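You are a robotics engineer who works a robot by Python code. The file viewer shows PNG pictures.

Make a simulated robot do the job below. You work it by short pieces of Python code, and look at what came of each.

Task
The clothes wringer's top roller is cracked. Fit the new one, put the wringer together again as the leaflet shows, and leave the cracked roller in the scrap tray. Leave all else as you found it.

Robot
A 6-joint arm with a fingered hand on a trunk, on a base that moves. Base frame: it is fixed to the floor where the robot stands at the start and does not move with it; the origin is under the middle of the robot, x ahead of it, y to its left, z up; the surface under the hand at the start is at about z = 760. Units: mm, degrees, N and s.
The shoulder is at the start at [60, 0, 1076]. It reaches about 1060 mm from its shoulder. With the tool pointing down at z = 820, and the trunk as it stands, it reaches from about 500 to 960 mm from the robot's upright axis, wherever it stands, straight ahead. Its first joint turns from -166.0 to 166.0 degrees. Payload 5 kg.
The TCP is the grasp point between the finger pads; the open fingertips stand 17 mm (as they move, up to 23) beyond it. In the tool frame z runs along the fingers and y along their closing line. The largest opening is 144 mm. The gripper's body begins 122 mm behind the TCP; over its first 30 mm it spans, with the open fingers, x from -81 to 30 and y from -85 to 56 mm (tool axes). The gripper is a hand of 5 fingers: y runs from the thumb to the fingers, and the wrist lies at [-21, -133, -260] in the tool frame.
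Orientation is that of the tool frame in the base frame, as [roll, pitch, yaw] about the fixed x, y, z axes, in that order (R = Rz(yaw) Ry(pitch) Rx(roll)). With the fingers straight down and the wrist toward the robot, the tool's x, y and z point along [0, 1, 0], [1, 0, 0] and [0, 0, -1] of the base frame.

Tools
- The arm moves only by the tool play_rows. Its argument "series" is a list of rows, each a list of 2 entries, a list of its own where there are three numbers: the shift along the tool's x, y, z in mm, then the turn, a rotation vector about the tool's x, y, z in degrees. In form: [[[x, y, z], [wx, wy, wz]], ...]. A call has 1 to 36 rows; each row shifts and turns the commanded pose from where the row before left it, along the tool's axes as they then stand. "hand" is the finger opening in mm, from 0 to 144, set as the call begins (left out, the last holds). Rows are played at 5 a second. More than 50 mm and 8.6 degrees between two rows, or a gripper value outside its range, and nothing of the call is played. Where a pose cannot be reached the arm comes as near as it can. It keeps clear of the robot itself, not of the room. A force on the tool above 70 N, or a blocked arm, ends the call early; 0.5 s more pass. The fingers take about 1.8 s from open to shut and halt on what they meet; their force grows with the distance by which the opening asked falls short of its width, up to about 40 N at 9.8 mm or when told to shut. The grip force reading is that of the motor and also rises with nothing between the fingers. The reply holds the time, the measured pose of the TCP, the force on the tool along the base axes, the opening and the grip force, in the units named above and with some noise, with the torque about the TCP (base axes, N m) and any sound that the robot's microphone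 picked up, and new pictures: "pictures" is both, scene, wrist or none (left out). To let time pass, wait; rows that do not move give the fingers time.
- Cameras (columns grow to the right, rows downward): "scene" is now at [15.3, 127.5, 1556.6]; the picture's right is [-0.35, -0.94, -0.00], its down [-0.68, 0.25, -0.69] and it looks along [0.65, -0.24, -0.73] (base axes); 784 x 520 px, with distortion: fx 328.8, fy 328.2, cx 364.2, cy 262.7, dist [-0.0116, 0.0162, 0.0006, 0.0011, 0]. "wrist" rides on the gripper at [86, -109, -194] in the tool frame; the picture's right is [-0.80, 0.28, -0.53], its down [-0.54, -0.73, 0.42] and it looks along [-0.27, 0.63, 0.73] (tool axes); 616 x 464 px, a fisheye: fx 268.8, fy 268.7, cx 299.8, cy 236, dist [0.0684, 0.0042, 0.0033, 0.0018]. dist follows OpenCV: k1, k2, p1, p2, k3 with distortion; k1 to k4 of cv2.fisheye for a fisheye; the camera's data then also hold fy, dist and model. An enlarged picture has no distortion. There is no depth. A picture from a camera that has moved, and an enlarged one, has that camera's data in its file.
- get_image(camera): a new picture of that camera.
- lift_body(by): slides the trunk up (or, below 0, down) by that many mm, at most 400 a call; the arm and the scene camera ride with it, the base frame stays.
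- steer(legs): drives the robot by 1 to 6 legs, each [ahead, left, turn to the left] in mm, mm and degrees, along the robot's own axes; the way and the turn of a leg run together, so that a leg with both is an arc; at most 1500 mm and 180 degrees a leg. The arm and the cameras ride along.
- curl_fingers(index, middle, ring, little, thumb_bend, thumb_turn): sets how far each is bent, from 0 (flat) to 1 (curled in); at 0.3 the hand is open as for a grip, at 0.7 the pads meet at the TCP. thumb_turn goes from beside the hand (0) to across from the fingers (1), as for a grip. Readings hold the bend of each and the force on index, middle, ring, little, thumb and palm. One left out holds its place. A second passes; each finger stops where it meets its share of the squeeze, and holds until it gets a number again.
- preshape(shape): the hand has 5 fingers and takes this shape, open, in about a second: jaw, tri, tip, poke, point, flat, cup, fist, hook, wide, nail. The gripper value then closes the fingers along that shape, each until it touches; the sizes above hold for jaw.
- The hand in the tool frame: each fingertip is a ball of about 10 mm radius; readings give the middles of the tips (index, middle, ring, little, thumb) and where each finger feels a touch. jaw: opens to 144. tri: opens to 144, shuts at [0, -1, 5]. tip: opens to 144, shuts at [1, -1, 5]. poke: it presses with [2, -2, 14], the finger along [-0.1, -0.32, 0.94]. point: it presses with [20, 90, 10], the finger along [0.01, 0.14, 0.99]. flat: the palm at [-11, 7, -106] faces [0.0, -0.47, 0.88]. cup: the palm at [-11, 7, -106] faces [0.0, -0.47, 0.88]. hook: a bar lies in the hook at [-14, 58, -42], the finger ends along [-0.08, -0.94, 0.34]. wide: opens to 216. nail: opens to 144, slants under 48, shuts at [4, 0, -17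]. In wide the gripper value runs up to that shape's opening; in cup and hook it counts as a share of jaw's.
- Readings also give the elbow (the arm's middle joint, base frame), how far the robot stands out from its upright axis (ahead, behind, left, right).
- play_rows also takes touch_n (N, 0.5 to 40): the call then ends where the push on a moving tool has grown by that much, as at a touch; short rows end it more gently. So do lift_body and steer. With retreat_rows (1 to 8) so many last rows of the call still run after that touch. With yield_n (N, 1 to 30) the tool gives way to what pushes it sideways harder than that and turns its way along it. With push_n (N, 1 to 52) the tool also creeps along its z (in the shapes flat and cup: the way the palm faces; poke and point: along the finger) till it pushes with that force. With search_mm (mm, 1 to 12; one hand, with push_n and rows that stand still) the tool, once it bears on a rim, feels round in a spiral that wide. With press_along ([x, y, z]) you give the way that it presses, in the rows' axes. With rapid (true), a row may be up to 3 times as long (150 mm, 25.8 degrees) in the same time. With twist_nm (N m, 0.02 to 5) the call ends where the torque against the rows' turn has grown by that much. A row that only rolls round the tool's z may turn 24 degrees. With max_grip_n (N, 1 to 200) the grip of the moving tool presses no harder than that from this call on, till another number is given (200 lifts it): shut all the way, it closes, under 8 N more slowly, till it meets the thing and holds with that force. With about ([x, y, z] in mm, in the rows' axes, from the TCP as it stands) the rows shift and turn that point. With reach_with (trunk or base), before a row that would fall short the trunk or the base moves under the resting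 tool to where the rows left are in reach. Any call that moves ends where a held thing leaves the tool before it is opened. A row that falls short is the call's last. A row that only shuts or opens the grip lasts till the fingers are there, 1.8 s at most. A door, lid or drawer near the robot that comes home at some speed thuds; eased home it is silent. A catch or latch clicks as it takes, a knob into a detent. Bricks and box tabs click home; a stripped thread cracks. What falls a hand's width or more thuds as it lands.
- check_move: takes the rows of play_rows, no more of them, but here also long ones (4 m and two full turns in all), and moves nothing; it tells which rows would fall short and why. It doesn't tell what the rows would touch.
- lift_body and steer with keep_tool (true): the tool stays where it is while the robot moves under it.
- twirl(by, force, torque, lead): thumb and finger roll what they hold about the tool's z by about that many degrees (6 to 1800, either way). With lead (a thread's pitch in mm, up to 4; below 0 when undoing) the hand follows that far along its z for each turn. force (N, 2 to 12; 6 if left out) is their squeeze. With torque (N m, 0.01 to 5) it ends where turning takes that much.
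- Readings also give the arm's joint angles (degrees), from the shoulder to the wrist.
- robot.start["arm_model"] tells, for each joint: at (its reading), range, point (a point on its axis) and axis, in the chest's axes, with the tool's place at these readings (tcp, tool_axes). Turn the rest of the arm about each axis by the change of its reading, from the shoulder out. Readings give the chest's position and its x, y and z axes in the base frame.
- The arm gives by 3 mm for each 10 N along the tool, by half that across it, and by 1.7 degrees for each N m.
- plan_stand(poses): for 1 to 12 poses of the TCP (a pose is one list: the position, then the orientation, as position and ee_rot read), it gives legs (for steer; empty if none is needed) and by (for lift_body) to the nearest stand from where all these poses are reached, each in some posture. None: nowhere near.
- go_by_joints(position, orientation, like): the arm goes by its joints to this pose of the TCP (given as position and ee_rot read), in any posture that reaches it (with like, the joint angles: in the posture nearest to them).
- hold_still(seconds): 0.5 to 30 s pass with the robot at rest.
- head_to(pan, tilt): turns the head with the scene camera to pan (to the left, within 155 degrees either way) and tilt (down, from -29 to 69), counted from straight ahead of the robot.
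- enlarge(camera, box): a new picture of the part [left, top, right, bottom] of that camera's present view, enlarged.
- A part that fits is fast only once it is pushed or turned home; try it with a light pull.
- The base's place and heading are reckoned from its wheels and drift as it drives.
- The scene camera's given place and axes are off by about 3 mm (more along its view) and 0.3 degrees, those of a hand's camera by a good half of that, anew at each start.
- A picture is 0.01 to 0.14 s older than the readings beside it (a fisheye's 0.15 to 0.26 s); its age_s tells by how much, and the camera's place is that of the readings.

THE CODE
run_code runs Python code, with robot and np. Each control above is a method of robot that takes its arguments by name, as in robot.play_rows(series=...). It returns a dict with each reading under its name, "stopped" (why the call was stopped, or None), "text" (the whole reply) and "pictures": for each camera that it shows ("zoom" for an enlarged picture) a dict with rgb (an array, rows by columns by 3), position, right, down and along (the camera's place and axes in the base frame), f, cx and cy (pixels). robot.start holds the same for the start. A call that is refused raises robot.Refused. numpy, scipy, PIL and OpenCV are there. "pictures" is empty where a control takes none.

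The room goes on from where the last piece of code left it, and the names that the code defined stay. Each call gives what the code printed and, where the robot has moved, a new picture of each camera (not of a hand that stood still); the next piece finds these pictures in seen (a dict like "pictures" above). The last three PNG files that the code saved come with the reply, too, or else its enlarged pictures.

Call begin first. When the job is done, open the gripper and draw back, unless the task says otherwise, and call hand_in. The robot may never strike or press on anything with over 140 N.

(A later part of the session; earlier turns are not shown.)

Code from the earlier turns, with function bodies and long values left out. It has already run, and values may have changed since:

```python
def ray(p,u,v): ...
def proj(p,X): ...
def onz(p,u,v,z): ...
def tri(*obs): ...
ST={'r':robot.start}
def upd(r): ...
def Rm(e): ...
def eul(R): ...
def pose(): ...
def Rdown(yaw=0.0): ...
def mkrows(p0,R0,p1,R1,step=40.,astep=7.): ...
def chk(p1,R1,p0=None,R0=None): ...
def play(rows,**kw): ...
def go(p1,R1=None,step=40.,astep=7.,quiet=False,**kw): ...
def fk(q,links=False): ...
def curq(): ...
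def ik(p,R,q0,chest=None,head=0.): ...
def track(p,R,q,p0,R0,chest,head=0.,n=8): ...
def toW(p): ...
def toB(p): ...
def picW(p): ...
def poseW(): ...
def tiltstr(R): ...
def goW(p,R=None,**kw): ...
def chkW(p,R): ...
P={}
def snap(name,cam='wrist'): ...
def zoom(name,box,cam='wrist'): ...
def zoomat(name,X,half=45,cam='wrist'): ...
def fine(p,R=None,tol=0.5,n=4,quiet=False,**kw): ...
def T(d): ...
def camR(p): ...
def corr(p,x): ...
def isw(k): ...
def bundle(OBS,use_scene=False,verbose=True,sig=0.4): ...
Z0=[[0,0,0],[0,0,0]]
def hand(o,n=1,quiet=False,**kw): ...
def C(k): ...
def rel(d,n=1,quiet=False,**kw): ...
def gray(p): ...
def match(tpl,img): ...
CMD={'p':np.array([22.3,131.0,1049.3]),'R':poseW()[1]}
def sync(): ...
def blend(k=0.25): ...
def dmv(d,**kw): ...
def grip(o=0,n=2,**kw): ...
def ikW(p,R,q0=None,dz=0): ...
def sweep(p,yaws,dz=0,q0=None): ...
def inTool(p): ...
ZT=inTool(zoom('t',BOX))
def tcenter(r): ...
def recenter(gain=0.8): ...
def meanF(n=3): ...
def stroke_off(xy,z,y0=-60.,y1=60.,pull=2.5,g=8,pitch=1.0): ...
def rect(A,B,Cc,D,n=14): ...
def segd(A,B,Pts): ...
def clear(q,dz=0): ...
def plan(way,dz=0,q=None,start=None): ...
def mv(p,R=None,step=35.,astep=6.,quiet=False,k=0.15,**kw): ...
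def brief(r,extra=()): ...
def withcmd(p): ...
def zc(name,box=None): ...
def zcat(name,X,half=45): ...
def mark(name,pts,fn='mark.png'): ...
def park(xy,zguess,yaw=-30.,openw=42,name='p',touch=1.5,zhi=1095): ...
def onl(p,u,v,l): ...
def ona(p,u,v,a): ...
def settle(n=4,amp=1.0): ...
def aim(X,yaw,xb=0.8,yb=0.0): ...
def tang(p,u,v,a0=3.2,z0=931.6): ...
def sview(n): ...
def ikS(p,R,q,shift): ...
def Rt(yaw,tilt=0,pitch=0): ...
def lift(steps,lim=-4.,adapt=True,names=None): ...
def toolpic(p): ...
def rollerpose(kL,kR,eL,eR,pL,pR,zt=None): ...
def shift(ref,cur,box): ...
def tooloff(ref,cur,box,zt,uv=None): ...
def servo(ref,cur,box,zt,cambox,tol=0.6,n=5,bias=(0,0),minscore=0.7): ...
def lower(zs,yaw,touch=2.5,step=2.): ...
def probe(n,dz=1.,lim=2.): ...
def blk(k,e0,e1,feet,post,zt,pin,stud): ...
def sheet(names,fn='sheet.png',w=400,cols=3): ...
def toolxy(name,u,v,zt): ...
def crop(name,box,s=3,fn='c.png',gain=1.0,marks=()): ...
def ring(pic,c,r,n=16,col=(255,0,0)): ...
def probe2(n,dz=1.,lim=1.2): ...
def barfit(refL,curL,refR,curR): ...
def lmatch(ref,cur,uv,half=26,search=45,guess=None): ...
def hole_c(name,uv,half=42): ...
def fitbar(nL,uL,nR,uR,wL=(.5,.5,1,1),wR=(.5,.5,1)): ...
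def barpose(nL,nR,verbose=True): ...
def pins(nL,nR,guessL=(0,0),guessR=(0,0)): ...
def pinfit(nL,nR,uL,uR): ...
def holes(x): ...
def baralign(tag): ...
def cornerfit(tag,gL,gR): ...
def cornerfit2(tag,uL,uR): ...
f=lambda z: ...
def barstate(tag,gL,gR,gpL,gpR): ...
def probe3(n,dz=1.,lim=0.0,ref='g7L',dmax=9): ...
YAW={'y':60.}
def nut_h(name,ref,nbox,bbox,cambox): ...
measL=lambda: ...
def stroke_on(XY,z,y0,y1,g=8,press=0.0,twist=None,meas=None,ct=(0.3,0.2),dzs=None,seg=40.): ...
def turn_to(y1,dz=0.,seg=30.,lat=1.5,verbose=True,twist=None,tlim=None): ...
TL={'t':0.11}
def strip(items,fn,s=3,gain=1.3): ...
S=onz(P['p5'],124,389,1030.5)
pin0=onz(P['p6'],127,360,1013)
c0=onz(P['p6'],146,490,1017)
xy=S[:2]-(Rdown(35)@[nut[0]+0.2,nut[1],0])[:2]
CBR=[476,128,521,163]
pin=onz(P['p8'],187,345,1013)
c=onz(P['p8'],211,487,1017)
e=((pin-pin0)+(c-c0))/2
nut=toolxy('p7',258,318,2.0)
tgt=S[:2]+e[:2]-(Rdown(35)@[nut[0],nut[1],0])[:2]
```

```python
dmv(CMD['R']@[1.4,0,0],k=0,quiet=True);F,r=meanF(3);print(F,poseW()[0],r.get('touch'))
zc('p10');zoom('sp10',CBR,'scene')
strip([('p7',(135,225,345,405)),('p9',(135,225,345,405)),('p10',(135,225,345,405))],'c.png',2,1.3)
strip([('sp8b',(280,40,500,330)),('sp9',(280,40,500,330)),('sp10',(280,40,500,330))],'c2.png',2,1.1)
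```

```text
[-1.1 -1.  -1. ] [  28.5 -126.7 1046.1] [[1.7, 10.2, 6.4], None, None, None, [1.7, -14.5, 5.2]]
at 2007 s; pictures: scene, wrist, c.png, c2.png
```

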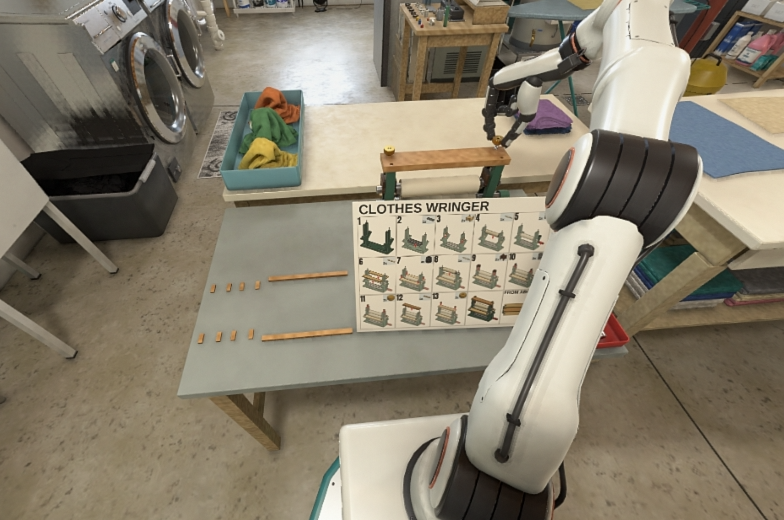

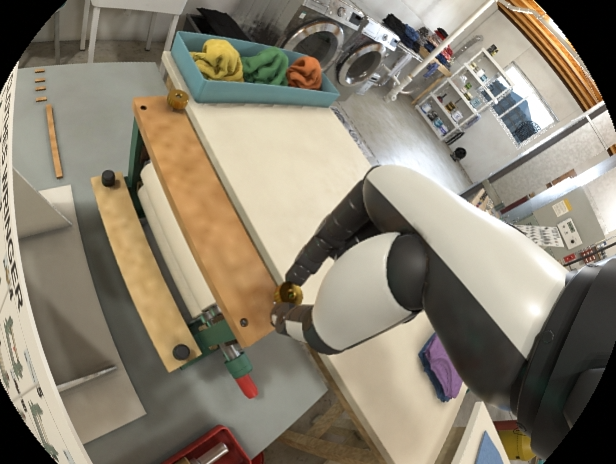

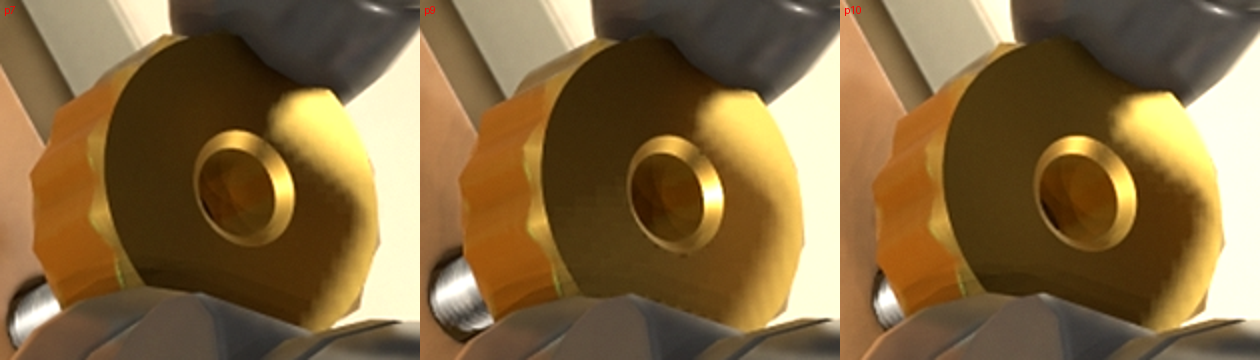

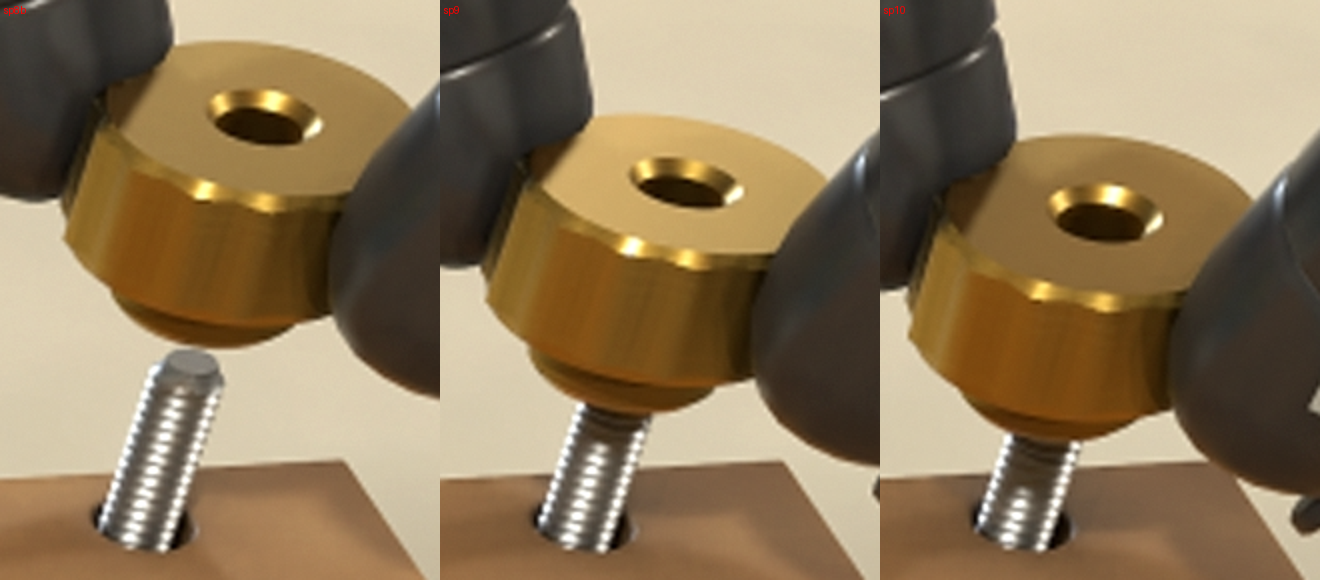

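```python
dmv([-0.2,-0.5,0],k=0,quiet=True)
ok=probe2(11,lim=1.2)
zc('p11');zoom('sp11',CBR,'scene')
sheet(['p11'],'s1.png',616,2);sheet(['sp11'],'s2.png',784,1)
```

```text
[  28.8 -129.2 1046. ] [  28.  -127.8 1046.9] [ 0.1 -0.1 -0.3] 15.7 8.3 8.4 [ 1.3 -1.2  5.5]
[  28.8 -129.2 1045. ] [  27.8 -128.1 1044.5] [-0.2  0.3 -0.7] 15.7 8.2 8.4 [ 1.1 -1.   5.2]
[  28.8 -129.2 1044. ] [  27.6 -128.2 1043.9] [-0.7 -0.6 -0.5] 15.7 7.9 8.8 [ 0.8 -1.   5.1]
[  28.8 -129.2 1043. ] [  27.6 -128.2 1043.9] [-0.7 -0.6 -0.3] 15.7 7.9 8.7 [ 0.6 -0.5  5.8]
[  28.8 -129.2 1042. ] [  28.4 -128.8 1041.8] [-0.5  0.4 -0.4] 15.7 8.2 8.3 [ 0.8 -1.3  5.5]
[  28.8 -129.2 1041. ] [  27.6 -127.7 1041.2] [ 0.4  0.  -0.4] 15.7 8.4 8.3 [ 0.7 -0.7  5.5]
[  28.8 -129.2 1040. ] [  27.9 -128.5 1040.3] [-0.4  0.7 -0.5] 15.7 8.2 8.4 [ 0.5 -1.   5.3]
[  28.8 -129.2 1039. ] [  27.9 -128.6 1040. ] [-0.7  1.   1.3] 15.8 8.8 8.5 [ 0.8 -1.5  5.7]
at 2016 s; pictures: scene, wrist, s1.png, s2.png
```

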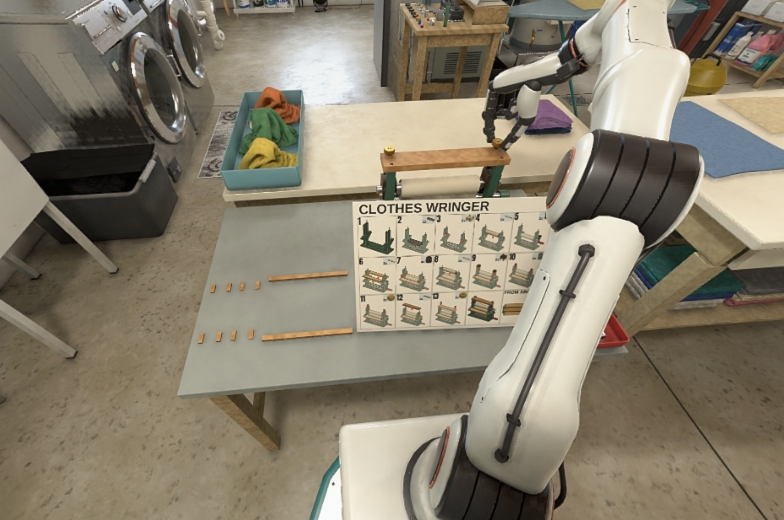

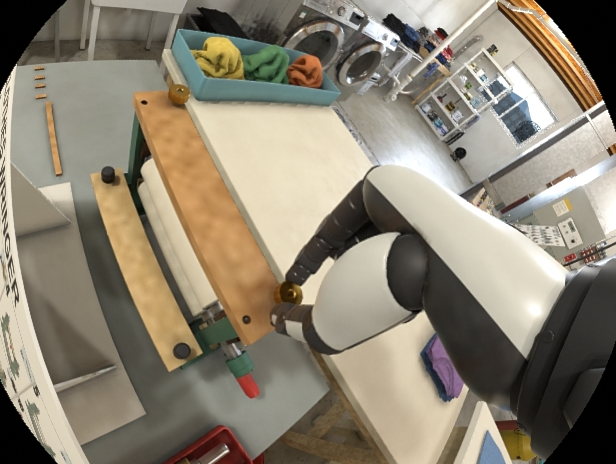

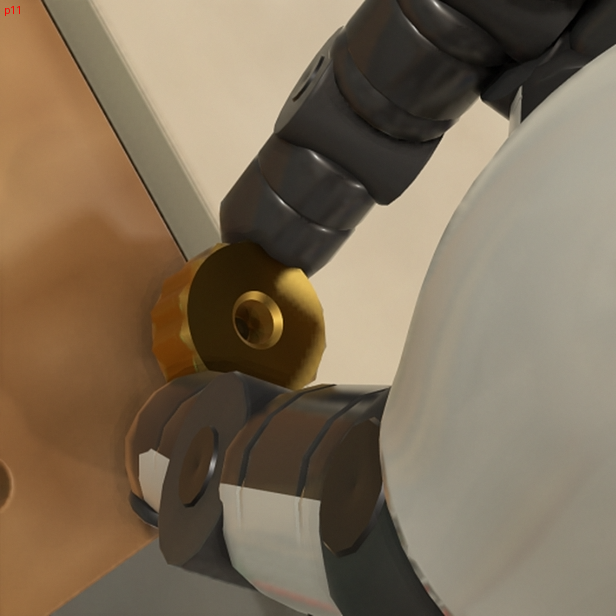

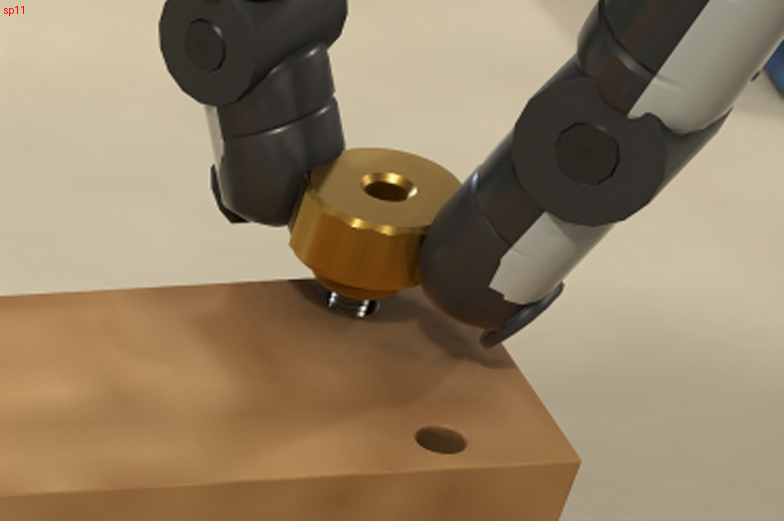

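```python
def turn_to(y1,dz=0.,seg=30.,lat=1.5,verbose=True,twist=None,tlim=None,c=(0,0)):
    tlim=TL['t'] if tlim is None else tlim
    y0=YAW['y'];n=int(np.ceil(abs(y1-y0)/seg));cc=np.array([c[0],c[1],0.])
    for i in range(1,n+1):
        y=y0+(y1-y0)*i/n
        r=mv(CMD['p']+Rdown(YAW['y'])@cc-Rdown(y)@cc+[0,0,dz/n],y,astep=7.6,quiet=True,k=0);YAW['y']=y
        if r['stopped']:
            brief(r);return False,r
        T1=r['wrist_torque'][2]
        F,r=meanF(2);t=tcenter(r);T=(T1+r['wrist_torque'][2])/2;ERR.append(poseW()[0]-CMD['p'])
        if verbose: print('  yaw %.0f'%y,poseW()[0],'F',F,'Tz %.2f %.2f'%(T1,r['wrist_torque'][2]),'open',r['opening'],r['finger forces'][0],r['finger forces'][4],t)
        if t is None or abs(T)>tlim: return False,r
        if np.linalg.norm(F[:2])>lat: dmv([*np.clip(F[:2]*0.25,-0.9,0.9),0],k=0,quiet=True)
    return True,r
ERR=[]
NA={'p':None}
def stroke2(z,y0=35.,y1=-85.,g=8,meas=None,seg=40.,dzs=-0.33):
    hand(38,2,quiet=True)
    if len(ERR)>=3:
        e=np.mean(ERR[-6:],0)*0.7;CMD['p']=CMD['p']+e;NA['p']=NA['p']+e[:2];ERR.clear()
    mv([*(NA['p']-(Rdown(y0)@[0.4,0,0])[:2]),z],y0,astep=8.4,quiet=True,k=0);YAW['y']=y0
    if meas: hand(38,1,quiet=True);print('   height px',meas())
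    r=upd(robot.play_rows(series=[Z0]*2,hand=0,max_grip_n=g));F,r=meanF(2);c=tcenter(r)
    print('grip z=%.1f'%z,poseW()[0],'F',F,'open',r['opening'],r['finger forces'][0],r['finger forces'][4],r.get('touch'))
    if c is None or r['opening']<14: return False,r
    NA['p']=0.5*NA['p']+0.5*(CMD['p']+Rdown(y0)@[c[0],c[1],0])[:2]
    if np.linalg.norm(F[:2])>1.2: dmv([*np.clip(F[:2]*0.25,-0.9,0.9),0],k=0,quiet=True)
    return turn_to(y1,dz=dzs,seg=seg,c=c[:2]*0.7)
YAW['y']=35.;TL['t']=0.11
NA['p']=(CMD['p']+Rdown(35)@[0.8,-1.1,0])[:2];print(NA)
dmv([-0.2,0.2,-0.4],k=0,quiet=True)
ok,r=turn_to(-85,dz=-0.5,c=(0.8,-1.1))
measR=lambda: nut_h('hR','sp11',(352,165,425,210),(405,418,480,462),CBR)
for i in range(3):
    if not ok: break
    ok,r=stroke2(1037.0-0.33*i,meas=measR)
sheet(['hR'],'s2.png',784,1)
```

```text
{'p': array([  27.5, -129.1])}
  yaw 5 [  27.  -129.9 1038.4] F [0.2 1.  2.3] Tz -0.03 0.02 open 16.0 9.2 8.7 [ 0.2 -1.4  5.1]
  yaw -25 [  28.2 -129.9 1039.3] F [-0.6  0.1  1. ] Tz -0.02 0.02 open 16.1 8.2 9.1 [ 0.8 -2.3  4.9]
  yaw -55 [  25.3 -129.6 1038.5] F [-0.1 -1.   1.8] Tz 0.00 -0.02 open 16.3 9.2 8.6 [ 0.8 -1.   4.8]
  yaw -85 [  24.4 -129.4 1038.3] F [-0.8 -2.1  2.6] Tz 0.07 0.03 open 17.0 10.4 8.2 [ 1.6 -1.1  5. ]
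   height px (array([-0.6,  1.8]), 0.99, 0.98)
grip z=1037.0 [  27.4 -128.3 1035.9] F [-1.2 -0.8 -2.1] open 21.4 6.0 7.4 [[-0.2, 11.8, 4.8], None, None, None, [2.1, -13.5, 4.0]]
  yaw -5 [  26.7 -129.1 1035.8] F [-0.2 -1.5 -0.1] Tz 0.04 0.03 open 21.4 6.1 6.3 [1.  0.2 5.2]
  yaw -45 [  25.1 -130.  1036.5] F [ 1.7  0.3 -1.9] Tz 0.03 0.00 open 22.4 7.2 5.5 [1.4 0.1 5. ]
  yaw -85 [  24.8 -130.1 1036.8] F [ 0.3  0.8 -1. ] Tz 0.02 0.02 open 22.5 5.9 6.5 [ 0.1 -1.2  4.8]
   height px (array([-1.3,  3.7]), 0.99, 0.99)
grip z=1036.7 [  27.  -128.8 1035.6] F [-0.6 -2.7  0.2] open 20.6 6.5 8.5 [[2.6, 12.1, 6.0], None, None, None, [-0.2, -14.5, 3.8]]
  yaw -5 [  25.9 -130.7 1037.2] F [-0.6 -0.6 -0.1] Tz 0.00 0.03 open 19.8 2.7 3.1 [ 1.  -1.2  4.9]
  yaw -45 [  24.7 -130.5 1037.1] F [-0.9  0.6 -3.5] Tz 0.00 0.00 open 20.6 6.2 6.9 [ 0.8 -1.   4.6]
  yaw -85 [  23.1 -130.  1037.5] F [0.4 0.4 1. ] Tz 0.05 0.01 open 18.3 3.2 4.2 [ 1.  -0.8  5. ]
   height px (array([-1.7,  5.5]), 0.99, 0.97)
grip z=1036.3 [  26.4 -128.6 1036.4] F [1.8 2.6 0.1] open 17.5 10.0 7.2 [[-0.1, 13.1, 6.0], None, None, None, [0.5, -12.9, 4.2]]
  yaw -5 [  26.7 -128.9 1036.6] F [ 2.8  0.9 -0.1] Tz 0.00 -0.01 open 17.3 9.5 7.0 [-0.2 -0.4  5.9]
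  yaw -45 [  25.9 -128.8 1037. ] F [ 0.5 -2.4  0.1] Tz 0.02 0.03 open 16.2 9.1 7.5 [-0.1 -0.3  5.4]
  yaw -85 [  25.9 -129.2 1036.7] F [-0.2 -0.4 -0.3] Tz 0.00 0.00 open 17.6 4.4 4.0 [ 0.6 -1.5  4.7]
at 2073 s; pictures: scene, wrist, s2.png
```

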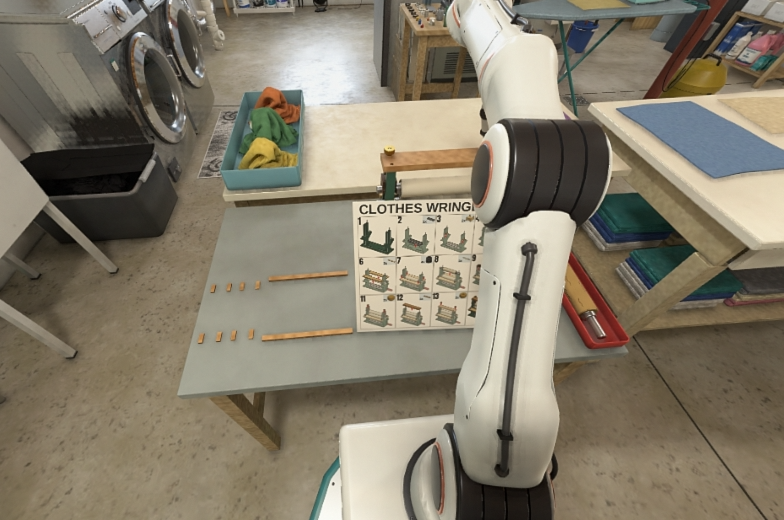

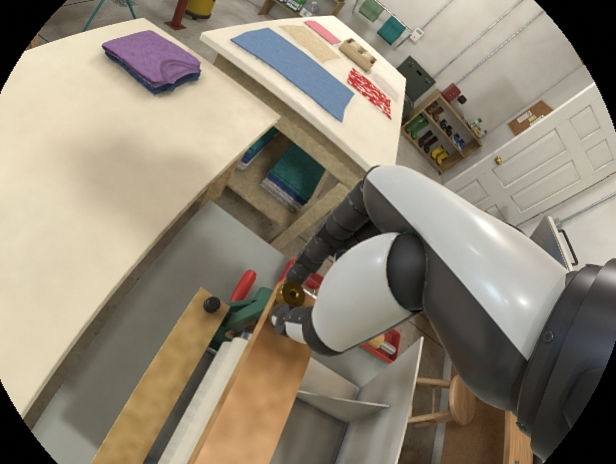

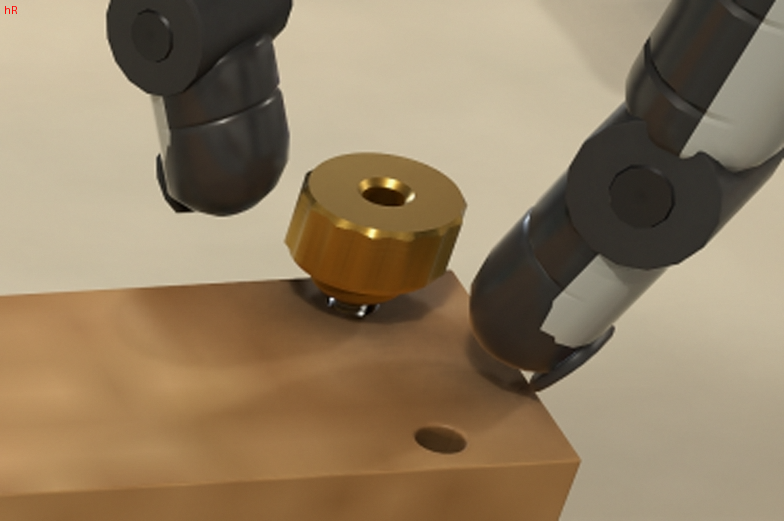

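```python
for i in range(7):
    ok,r=stroke2(max(1036.0-0.15*i,1035.4),meas=measR,dzs=-0.2)
    if not ok: break
sheet(['hR'],'s2.png',784,1)
```

```text
height px (array([-2.4,  7.5]), 0.99, 0.98)
grip z=1036.0 [  26.3 -129.1 1035.5] F [1.3 0.6 0.9] open 21.1 7.8 6.1 [[1.7, 14.2, 6.4], None, None, None, [-1.8, -12.7, 3.8]]
  yaw -5 [  26.5 -129.  1036. ] F [-0.6  0.8  0.3] Tz 0.03 0.04 open 21.7 5.6 6.5 [0.8 0.4 5. ]
  yaw -45 [  26.8 -128.9 1036.2] F [-2.2  0.1  0.1] Tz -0.01 0.01 open 21.2 5.5 6.7 [0.7 0.2 5. ]
  yaw -85 [  26.9 -128.4 1035.7] F [-0.1 -2.8 -0.1] Tz -0.01 0.03 open 21.2 7.8 5.0 [0.6 0.2 5. ]
   height px (array([-3.1,  9.2]), 0.99, 0.98)
grip z=1035.8 [  26.7 -128.8 1036.3] F [ 0.5  0.7 -0. ] open 20.3 7.7 6.9 [[-0.2, 12.5, 5.8], None, None, None, [1.9, -13.1, 3.8]]
  yaw -5 [  25.6 -128.6 1036.1] F [2.5 0.7 0.3] Tz 0.02 0.00 open 19.7 9.1 6.5 [0.8 0.2 4.9]
  yaw -45 [  25.7 -128.7 1036.4] F [ 0.   0.5 -0.1] Tz 0.02 0.03 open 19.3 7.1 7.5 [ 1.2 -0.5  4.5]
  yaw -85 [  24.  -128.1 1036.5] F [ 3.4 -3.3  0.1] Tz -0.02 0.06 open 18.0 9.6 5.4 [0.9 1.4 5.2]
   height px (array([-3.5, 11.1]), 0.99, 0.97)
grip z=1035.7 [  24.7 -127.6 1035.9] F [ 1.8  1.9 -0.1] open 17.8 9.6 7.0 [[-2.0, 13.3, 5.7], None, None, None, [-2.3, -13.0, 4.1]]
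  yaw -5 [  27.8 -127.3 1035.2] F [ 1.9  0.1 -0.5] Tz 0.02 0.01 open 16.9 9.1 6.7 [-1.5 -1.2  4.9]
  yaw -45 [  27.6 -127.4 1036.4] F [ 0.7 -0.4  0.3] Tz 0.05 0.02 open 16.6 8.5 7.0 [-1.4 -1.   4.8]
  yaw -85 [  28.2 -128.  1035.8] F [ 1.  -1.5  0.1] Tz 0.04 0.02 open 16.6 8.9 6.1 [-2.2 -0.8  4.2]
   height px (array([-4.3, 13. ]), 0.99, 0.98)
grip z=1035.5 [  25.3 -127.4 1035.9] F [ 1.   0.8 -0.1] open 20.9 6.8 5.4 [[1.3, 12.4, 5.4], None, None, None, [0.0, -12.4, 4.5]]
  yaw -5 [  26.4 -128.8 1036.8] F [ 0.2  1.1 -0.4] Tz 0.01 0.02 open 20.6 6.5 6.0 [ 0.7 -0.   4.9]
  yaw -45 [  25.6 -129.6 1036.1] F [ 1. -0.  0.] Tz 0.03 -0.01 open 20.8 7.2 6.4 [1.2 0.4 4.7]
  yaw -85 [  24.6 -128.6 1036.4] F [ 1.  -2.5 -2.1] Tz -0.03 0.05 open 20.8 7.8 5.1 [ 1.2 -0.2  5.5]
   height px (array([-5. , 14.9]), 0.99, 0.98)
grip z=1035.4 [  25.8 -127.2 1037.2] F [2.6 1.3 0.2] open 21.2 7.9 5.4 [[-1.0, 11.9, 5.7], None, None, None, [2.8, -12.4, 4.4]]
  yaw -5 [  25.8 -128.5 1037.9] F [0.8 0.9 1.9] Tz 0.01 0.03 open 20.6 7.5 6.4 [ 0.8 -0.4  5. ]
  yaw -45 [  25.3 -128.3 1038.3] F [ 2.8 -2.   0.2] Tz 0.04 0.03 open 20.7 8.5 5.1 [0.4 0.1 5.5]
  yaw -85 [  25.8 -128.4 1037.8] F [ 1.7 -2.8  1.4] Tz 0.02 0.00 open 20.7 8.2 5.3 [ 0.6 -0.4  4.9]
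   height px (array([-5.4, 16.7]), 0.99, 0.98)
grip z=1035.4 [  25.5 -126.  1035. ] F [ 0.2  1.  -0.2] open 22.0 4.1 3.7 [[-1.2, 12.1, 6.1], None, None, None, [-2.0, -13.8, 4.3]]
  yaw -5 [  28.  -127.2 1034.6] F [-0.1  3.3  0.3] Tz 0.01 0.04 open 20.6 7.0 8.0 [-0.4 -1.   5.8]
  yaw -45 [  26.9 -128.6 1035.4] F [ 0.7 -1.1 -0.5] Tz 0.03 -0.01 open 18.7 4.2 2.3 [0.6 0.  5.1]
  yaw -85 [  26.9 -129.1 1034.9] F [ 1.6 -0.8  0.7] Tz 0.00 0.03 open 20.3 3.8 2.6 [1.2 0.1 5. ]
   height px (array([-6. , 18.5]), 0.99, 0.98)
grip z=1035.4 [  26.  -127.4 1035.2] F [2.7 0.7 0. ] open 18.8 8.4 6.2 [[0.7, 11.9, 6.3], None, None, None, [1.6, -12.1, 4.5]]
  yaw -5 [  25.  -128.8 1035.3] F [ 2.7 -1.4 -0.1] Tz 0.00 0.01 open 18.1 8.5 6.3 [ 0.9 -0.5  4.8]
  yaw -45 [  24.5 -128.9 1035.4] F [ 2.6 -1.  -0.3] Tz 0.01 0.04 open 18.5 8.8 5.6 [ 1.1 -0.4  5.7]
  yaw -85 [  24.6 -128.8 1035.4] F [ 0.5 -2.8  0.1] Tz 0.04 0.05 open 18.1 8.8 6.1 [ 0.3 -0.9  5.2]
at 2183 s; pictures: scene, wrist, s2.png
```

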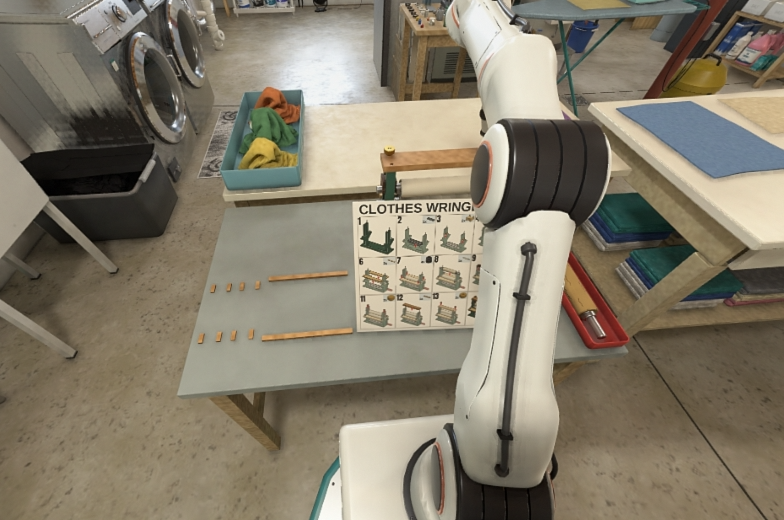

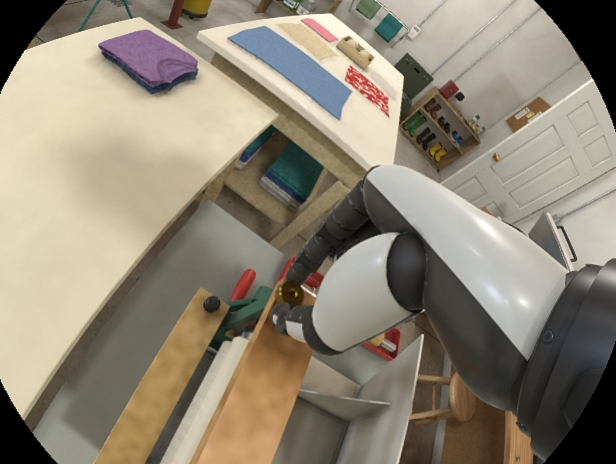

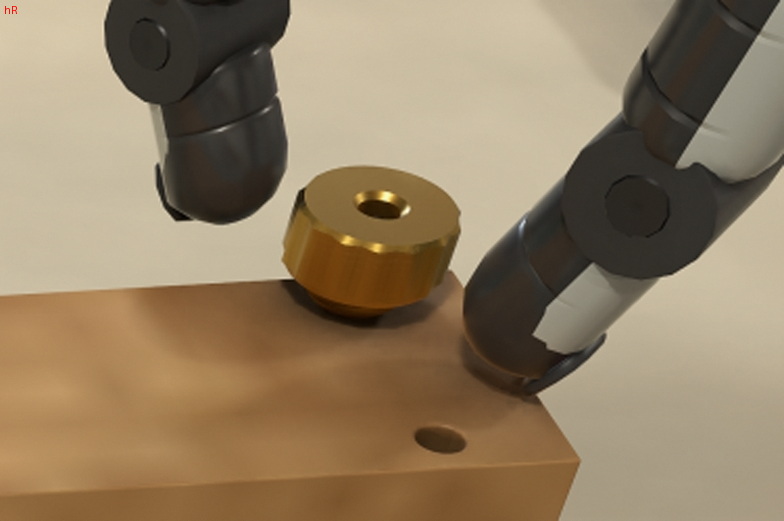

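```python
TL['t']=0.11
for i in range(3):
    ok,r=stroke2(1035.3,meas=measR,dzs=-0.1,seg=20.,g=10)
    if not ok: break
hand(38,2,quiet=True)
mv([*(NA['p']),1036.5],35,astep=8.4,quiet=True,k=0);YAW['y']=35.;settle(6);print(measR())
zc('p12');sheet(['p12','hR'],'s2.png',616,2)
```

```text
height px (array([-6.5, 20.4]), 0.99, 0.98)
grip z=1035.3 [  23.2 -128.7 1036.1] F [ 1.7  1.9 -0.2] open 22.7 9.9 7.6 [[-0.6, 14.0, 6.1], None, None, None, [-1.7, -11.7, 3.6]]
  yaw 15 [  24.7 -126.9 1034.6] F [-0.6  0.9  1. ] Tz 0.06 0.01 open 22.7 8.4 8.9 [-0.3  0.5  4.8]
  yaw -5 [  25.  -126.4 1035.1] F [ 1.5 -1.9 -0.2] Tz 0.01 0.03 open 22.1 9.6 7.4 [-0.5  0.7  4.6]
  yaw -25 [  26.4 -127.4 1035.7] F [-2.  1. -0.] Tz 0.02 0.03 open 21.7 6.7 9.3 [0.4 0.9 4.4]
  yaw -45 [  24.2 -127.6 1035.7] F [ 2.4 -0.  -0. ] Tz 0.03 0.02 open 20.7 8.4 6.9 [1.  1.9 5.4]
  yaw -65 [  26.4 -127.1 1035.8] F [ 2.  -0.9  2.7] Tz 0.02 0.00 open 21.8 10.0 8.4 [0.6 1.  5.2]
  yaw -85 [  27.3 -128.5 1036.9] F [ 1.  -0.2  1.6] Tz 0.03 0.00 open 20.1 4.6 4.1 [1.2 1.2 4.8]
   height px (array([-7.1, 21.8]), 0.99, 0.98)
grip z=1035.3 [  26.2 -128.3 1034.1] F [ 1.1  0.9 -0.1] open 21.4 5.3 3.6 [[-1.6, 13.2, 5.6], None, None, None, [2.0, -12.1, 3.7]]
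  yaw 15 [  25.7 -128.4 1035.3] F [ 0.8 -1.5  1.2] Tz 0.04 -0.02 open 19.9 3.8 4.3 [0.2 0.  4.9]
  yaw -5 [  25.6 -130.2 1035.7] F [1.1 0.6 0.9] Tz 0.00 -0.02 open 21.9 3.9 5.1 [ 1.3 -0.4  6.4]
  yaw -25 [  25.9 -129.8 1035.9] F [ 0.  -0.6  0. ] Tz 0.04 0.03 open 19.8 3.5 4.0 [ 0.8 -0.5  4.7]
  yaw -45 [  25.8 -128.3 1035. ] F [ 0.1 -1.   0.1] Tz 0.02 0.07 open 19.5 9.2 8.4 [0.4 0.2 5. ]
  yaw -65 [  26.  -128.3 1034.7] F [ 0.7 -0.9  1.9] Tz 0.07 0.06 open 18.9 10.3 9.1 [ 0.1 -0.2  4.9]
  yaw -85 [  25.7 -128.4 1034.7] F [ 2.  -2.1  1.8] Tz 0.11 0.11 open 19.1 11.6 8.7 [-0.   0.   4.6]
   height px (array([-6.8, 22.3]), 0.99, 0.98)
grip z=1035.3 [  27.4 -129.2 1034.2] F [ 1.5  0.7 -0.2] open 20.0 10.4 8.7 [[2.3, 13.4, 5.4], None, None, None, [-1.5, -11.3, 3.6]]
  yaw 15 [  26.4 -128.3 1034.5] F [1.6 1.6 2. ] Tz 0.13 0.15 open 18.5 11.8 10.0 [-0.8 -0.1  5.3]
  settle [ 0.4 -1.2 -0.5] [-0.5, -0.1, 0.6]
(array([-6.9, 22.4]), 0.99, 0.98)
at 2242 s; pictures: scene, wrist, s2.png
```

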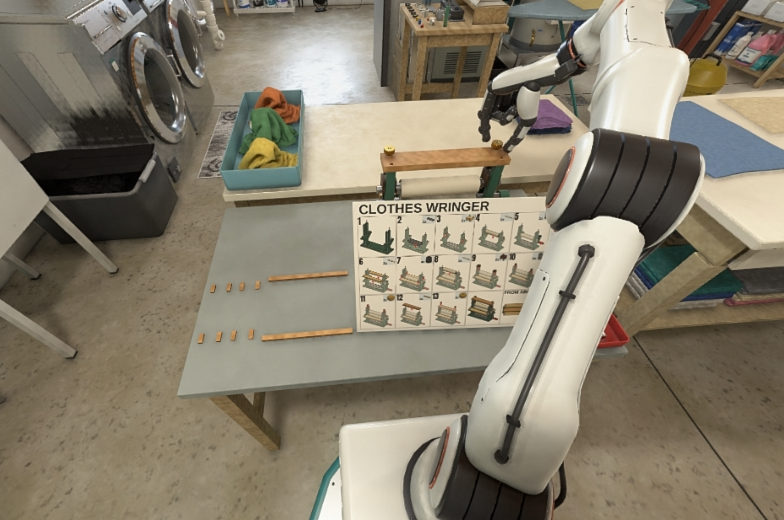

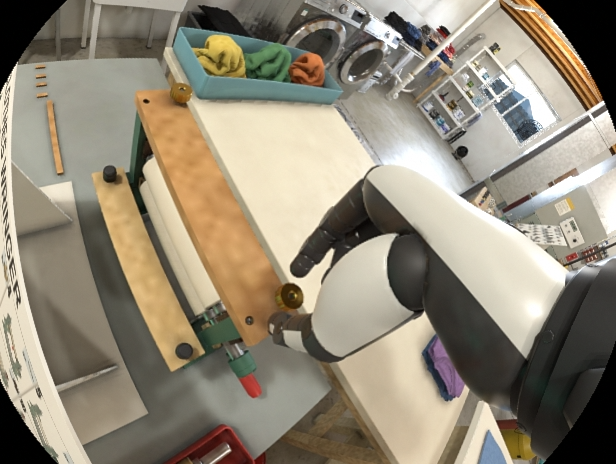

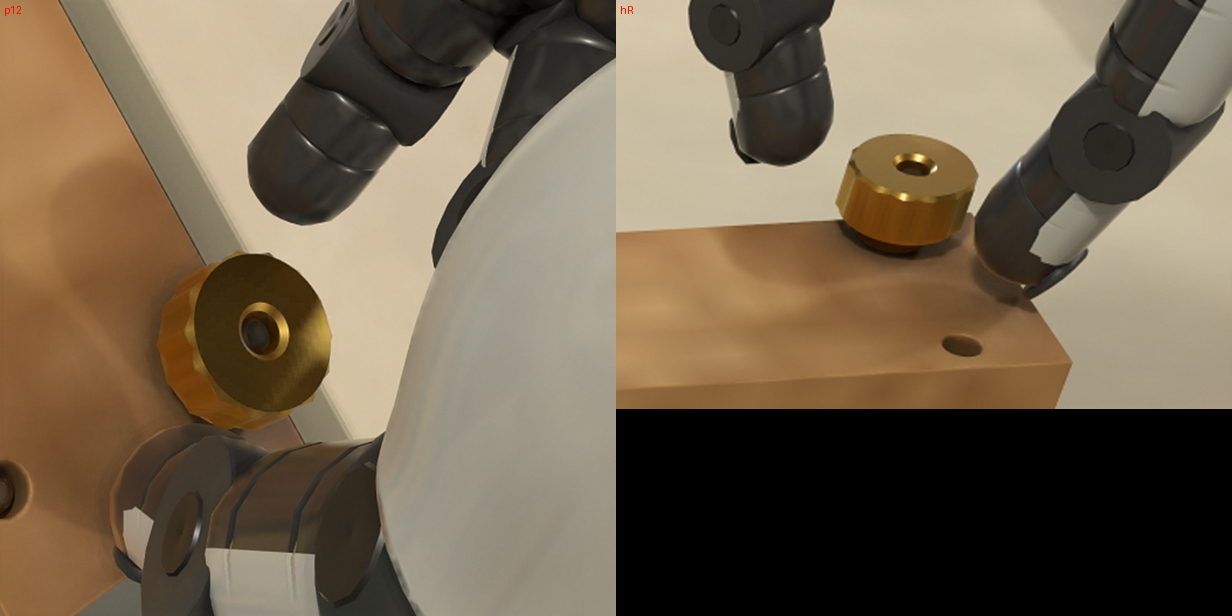

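```python
o=toolxy('p12',264,331,2.3);print(o,poseW()[0],CMD['p'])
mv(CMD['p']+(CMD['R']@[o[0]-0.6,o[1],0])*[1,1,0]+[0,0,-1.0],35,k=0,quiet=True);F,r=meanF(2);print(F,r.get('touch'),poseW()[0])
zc('p13')
r=grip(0,2,max_grip_n=8);r=grip(0,2,max_grip_n=22)
TL['t']=0.27
ok,r=turn_to(-45,dz=0,seg=4.)
hand(38,2,quiet=True);mv(CMD['p']+[0,0,1.5],35,astep=8.4,quiet=True,k=0);YAW['y']=35.;hand(38,1,quiet=True)
P['hRprev']=P['hR'];print(measR())
strip([('hRprev',(270,155,470,335)),('hR',(270,155,470,335))],'c2.png',3,1.4)
```

```text
[-0.7 -2.3  2.3] [  24.7 -126.9 1037. ] [  25.8 -128.4 1036.5]
[ 0.1 -0.   0.1] None [  23.5 -129.6 1037.1]
t=2244 W=[  25.1 -128.8 1037. ] yaw=34.8 z=(-0.003,-0.004) F=[ 2.7 -0.   0. ] T=[0.03, -0.01, -0.04] open=18.4 ff=[9.2, 0.0, 0.1, 0.1, 5.9, 0.1] | mean force: [1.85, 0.33, -0.02] | touch: [[3.1, 13.9, 5.8], None, None, None, [-1.2, -11.9, 5.4]]
   tips [0.8, 20.6, 6.2] [1.2, -21.7, 4.5]
t=2245 W=[  25.  -129.3 1036.9] yaw=34.6 z=(-0.002,-0.006) F=[ 2.5  1.5 -1.1] T=[0.01, -0.03, -0.09] open=19.0 ff=[21.9, 0.0, 0.0, 0.0, 17.7, 0.1] | mean force: [2.81, -0.26, 0.13] | touch: [[2.8, 13.9, 5.6], None, None, None, [-0.8, -12.2, 5.2]]
   tips [1.9, 19.9, 6.0] [1.2, -19.0, 3.6]
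  yaw 31 [  24.8 -128.4 1036.8] F [2.1 1.3 0.8] Tz -0.08 -0.01 open 18.5 21.6 19.0 [0.2 0.5 5.8]
  yaw 27 [  25.4 -127.8 1037.2] F [-0.5  1.6  3.1] Tz -0.01 0.06 open 17.4 20.7 20.7 [-0.2  0.1  5.7]
  yaw 23 [  25.  -127.7 1037.2] F [2.9 2.  2.9] Tz 0.08 0.10 open 17.4 22.4 19.3 [-0.3  0.1  5.9]
  yaw 19 [  25.5 -127.8 1037.1] F [-0.1 -1.4  3. ] Tz 0.13 0.19 open 17.4 20.2 21.1 [-0.1 -0.2  5.3]
  yaw 15 [  25.4 -128.8 1036.9] F [ 0.1 -0.3  2.9] Tz 0.14 0.12 open 17.4 20.1 20.7 [ 0.9 -0.2  5.2]
  yaw 11 [  25.2 -129.1 1036.9] F [1.9 0.1 3.1] Tz 0.16 0.14 open 17.4 21.7 19.6 [1.1 0.2 5.8]
  yaw 7 [  25.4 -129.1 1036.8] F [ 0.3 -0.7  3.3] Tz 0.18 0.16 open 17.4 20.7 20.9 [ 1.  -0.1  5.8]
  yaw 3 [  25.7 -129.1 1036.9] F [-0.7 -1.   2.9] Tz 0.17 0.18 open 17.5 20.7 22.1 [0.6 0.1 5.6]
  yaw -1 [  25.9 -129.5 1036.4] F [-0.9  0.1  3. ] Tz 0.22 0.22 open 17.5 21.2 22.0 [0.6 0.1 5.7]
  yaw -5 [  26.1 -129.2 1036.3] F [-2.5 -0.7  3.7] Tz 0.21 0.18 open 17.5 20.2 23.4 [ 0.5 -0.5  5.5]
  yaw -9 [  25.6 -129.3 1036.4] F [0.6 0.1 2. ] Tz 0.19 0.21 open 17.5 22.6 20.9 [-0.1  0.   5.6]
  yaw -13 [  25.7 -129.3 1036.2] F [0.8 0.2 3.8] Tz 0.23 0.20 open 17.5 22.6 22.0 [ 0.3 -0.2  5.2]
  yaw -17 [  25.9 -129.2 1036.2] F [-0.4  0.5  4.2] Tz 0.23 0.21 open 17.5 22.1 23.0 [0.2 0.2 5.4]
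  yaw -21 [  25.9 -128.9 1036.2] F [-0.1  1.1  4.1] Tz 0.26 0.24 open 17.5 23.0 23.9 [-0.3 -0.4  5.6]
  yaw -25 [  25.  -128.8 1037.1] F [2.3 0.7 4.4] Tz 0.32 0.33 open 16.6 23.7 21.7 [-0.9  0.   5.6]
(array([-6.8, 22.5]), 0.99, 0.97)
at 2269 s; pictures: scene, wrist, c2.png
```

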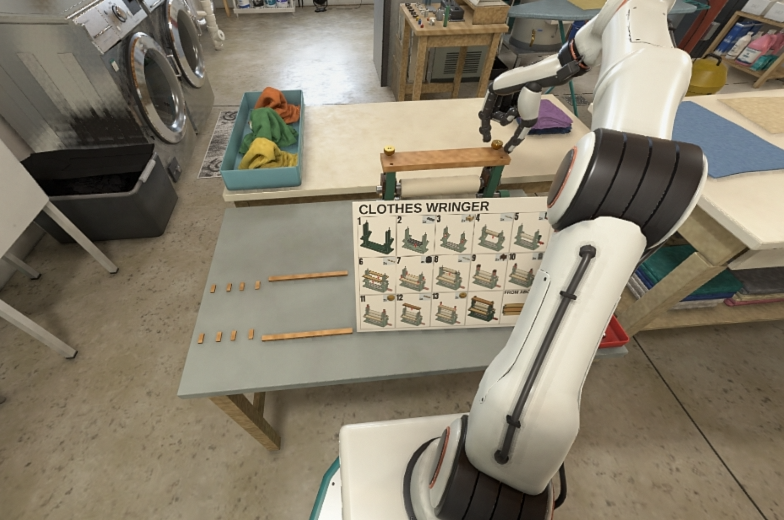

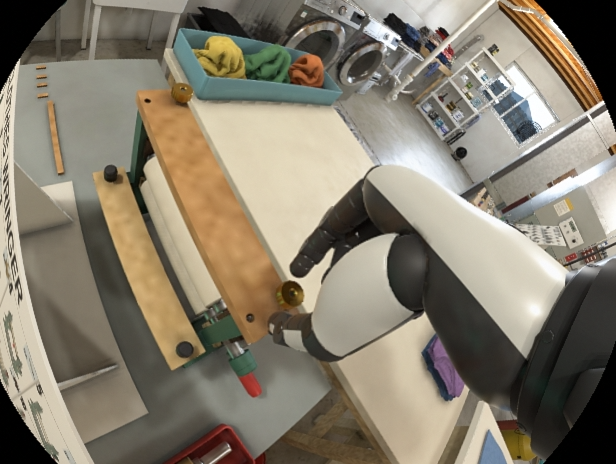

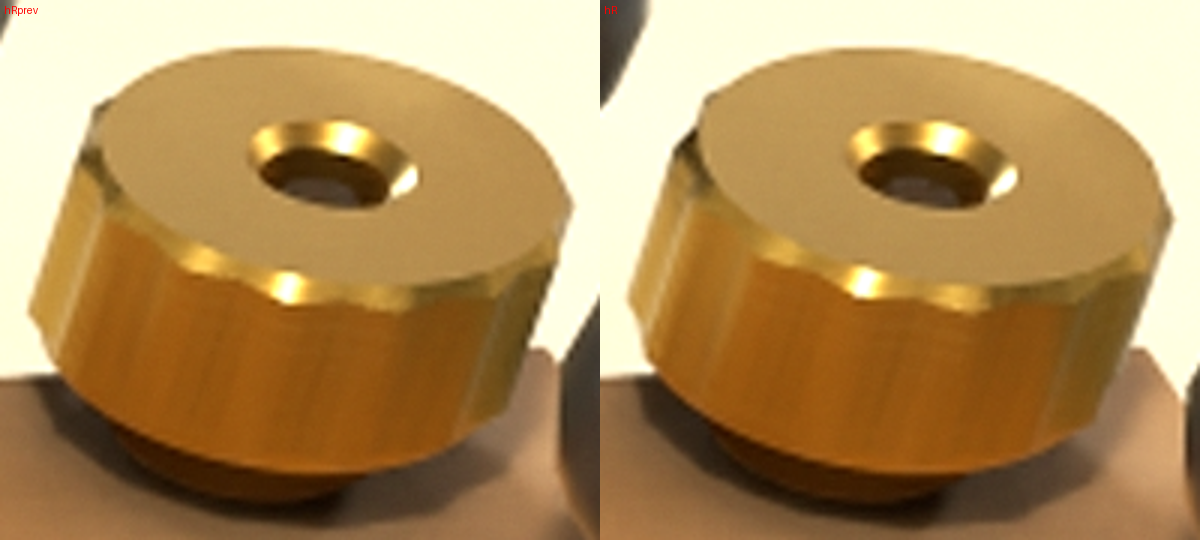

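```python
def tcp_of(p):
    A=np.c_[p['right'],p['down'],p['along']];B=np.c_[ZT['right'],ZT['down'],ZT['along']];R=A@B.T
    return p['position']-R@ZT['position'],np.degrees(np.arctan2(R[1,1],R[0,1]))
for n in ['n1','n2','r1','r2','a8','a9']: print(n,tcp_of(P[n]),P[n]['cx'],P[n]['cy'],P[n]['f'])
print(P['p12']['cx'],P['p12']['cy'])
hand(46,1,quiet=True)
p,y=tcp_of(P['r1'])
r=mv([*CMD['p'][:2],1048],35,step=5,quiet=True,k=0)
r=mv([p[0],p[1],1048],y,quiet=True)
r=mv([p[0],p[1],max(p[2],1036.5)],y,step=4,k=0,touch_n=2);hand(46,1,quiet=True)
zc('q1');sheet(['r1','q1'],'s1.png',616,2)
```

```text
n1 (array([  21.7,  131.4, 1049.4]), np.float64(0.1718130839133153)) 306.8 -81.2 1549.2
n2 (array([  21.4,  132.4, 1033.9]), np.float64(-0.29679991792958577)) 306.4 -23.3 1570.4
r1 (array([  22.7, -128.6, 1050.1]), np.float64(-19.98005629394394)) 306.4 -23.3 1570.4
r2 (array([  24.4, -126. , 1035.3]), np.float64(-19.995000628232738)) 306.4 -23.3 1570.4
a8 (array([  -1.1,  132.4, 1074.9]), np.float64(34.83209156980044)) 548.1 -212.8 1896.5
a9 (array([ -29.6,   71.9, 1076.1]), np.float64(-0.3522233796782816)) 836.2 163.0 1912.3
306.4 -23.3
t=2278 W=[  23.6 -127.7 1051.6] yaw=-20.0 z=(-0.007,0.001) F=[ 1.   0.2 -0.4] T=[-0.01, -0.0, -0.01] open=41.4 ff=[0.1, 0.0, 0.0, 0.1, 0.0, 0.1]
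at 2279 s; pictures: scene, wrist, s1.png
```

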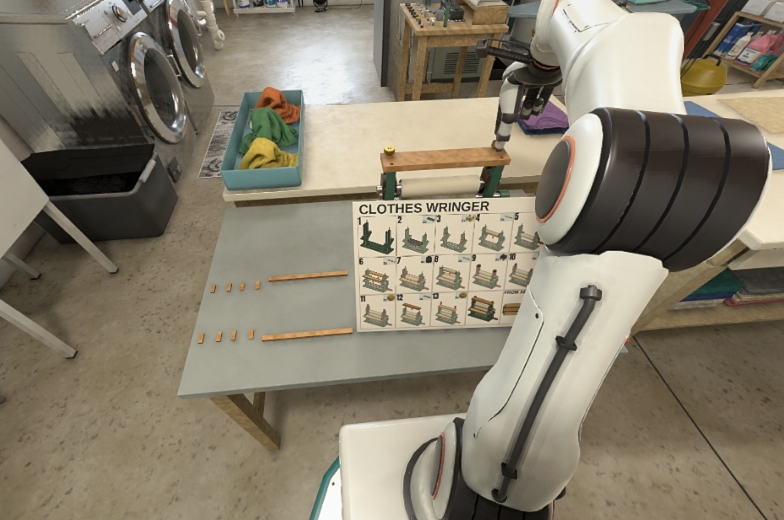

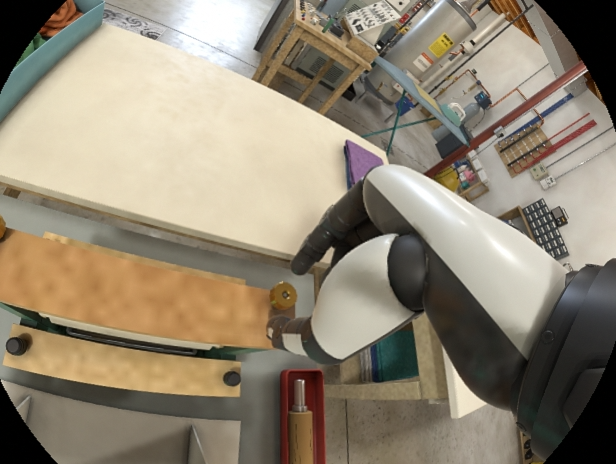

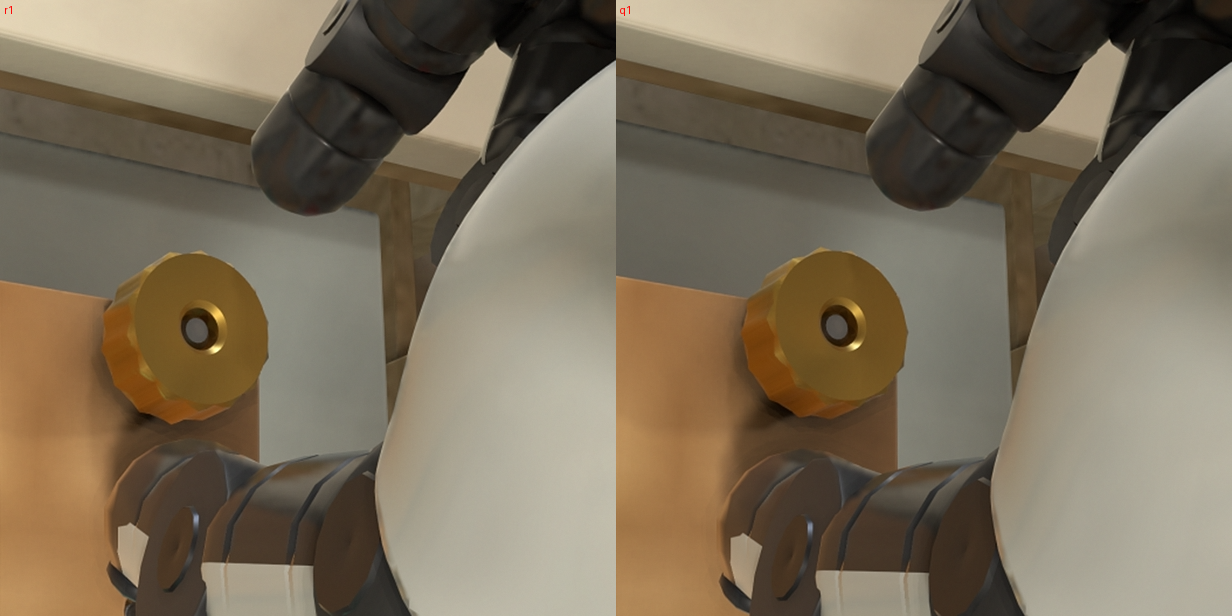

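```python
r=mv([*CMD['p'][:2],1085],y,step=15,quiet=True)
p,y=tcp_of(P['n1'])
r=mv([p[0],p[1],1085],y,quiet=True)
r=mv([p[0],p[1],1050],y,step=8,k=0,touch_n=2);hand(46,1,quiet=True)
zc('q2',[250,250,350,350]);print(P['q2']['cx'],P['q2']['cy'])
d1,s=shift('r1','q1',(175,295,232,358));print(d1,s)
d2,s=shift('n1','q2',(183,238,245,302));print(d2,s)
def bx(c,h=40): return (int(round(c[0]))-h,int(round(c[1]))-h,int(round(c[0]))+h,int(round(c[1]))+h)
strip([('r1',bx((204,326))),('q1',bx(np.array([204,326])+d1)),('n1',bx((214,270))),('q2',bx(np.array([214,270])+d2))],'c.png',4,1.5)
sheet(['n1','q2'],'s1.png',616,2)
```

```text
t=2284 W=[  21.2  131.5 1049.4] yaw=0.1 z=(0.000,-0.002) F=[ 0.3 -0.   0. ] T=[-0.01, 0.02, 0.01] open=41.4 ff=[0.1, 0.0, 0.0, 0.0, 0.1, 0.0]
306.8 -81.2
[23.5 -3.2] 0.9727239608764648
[ 9.  -3.9] 0.9752370715141296
at 2284 s; pictures: scene, wrist, c.png, s1.png
```

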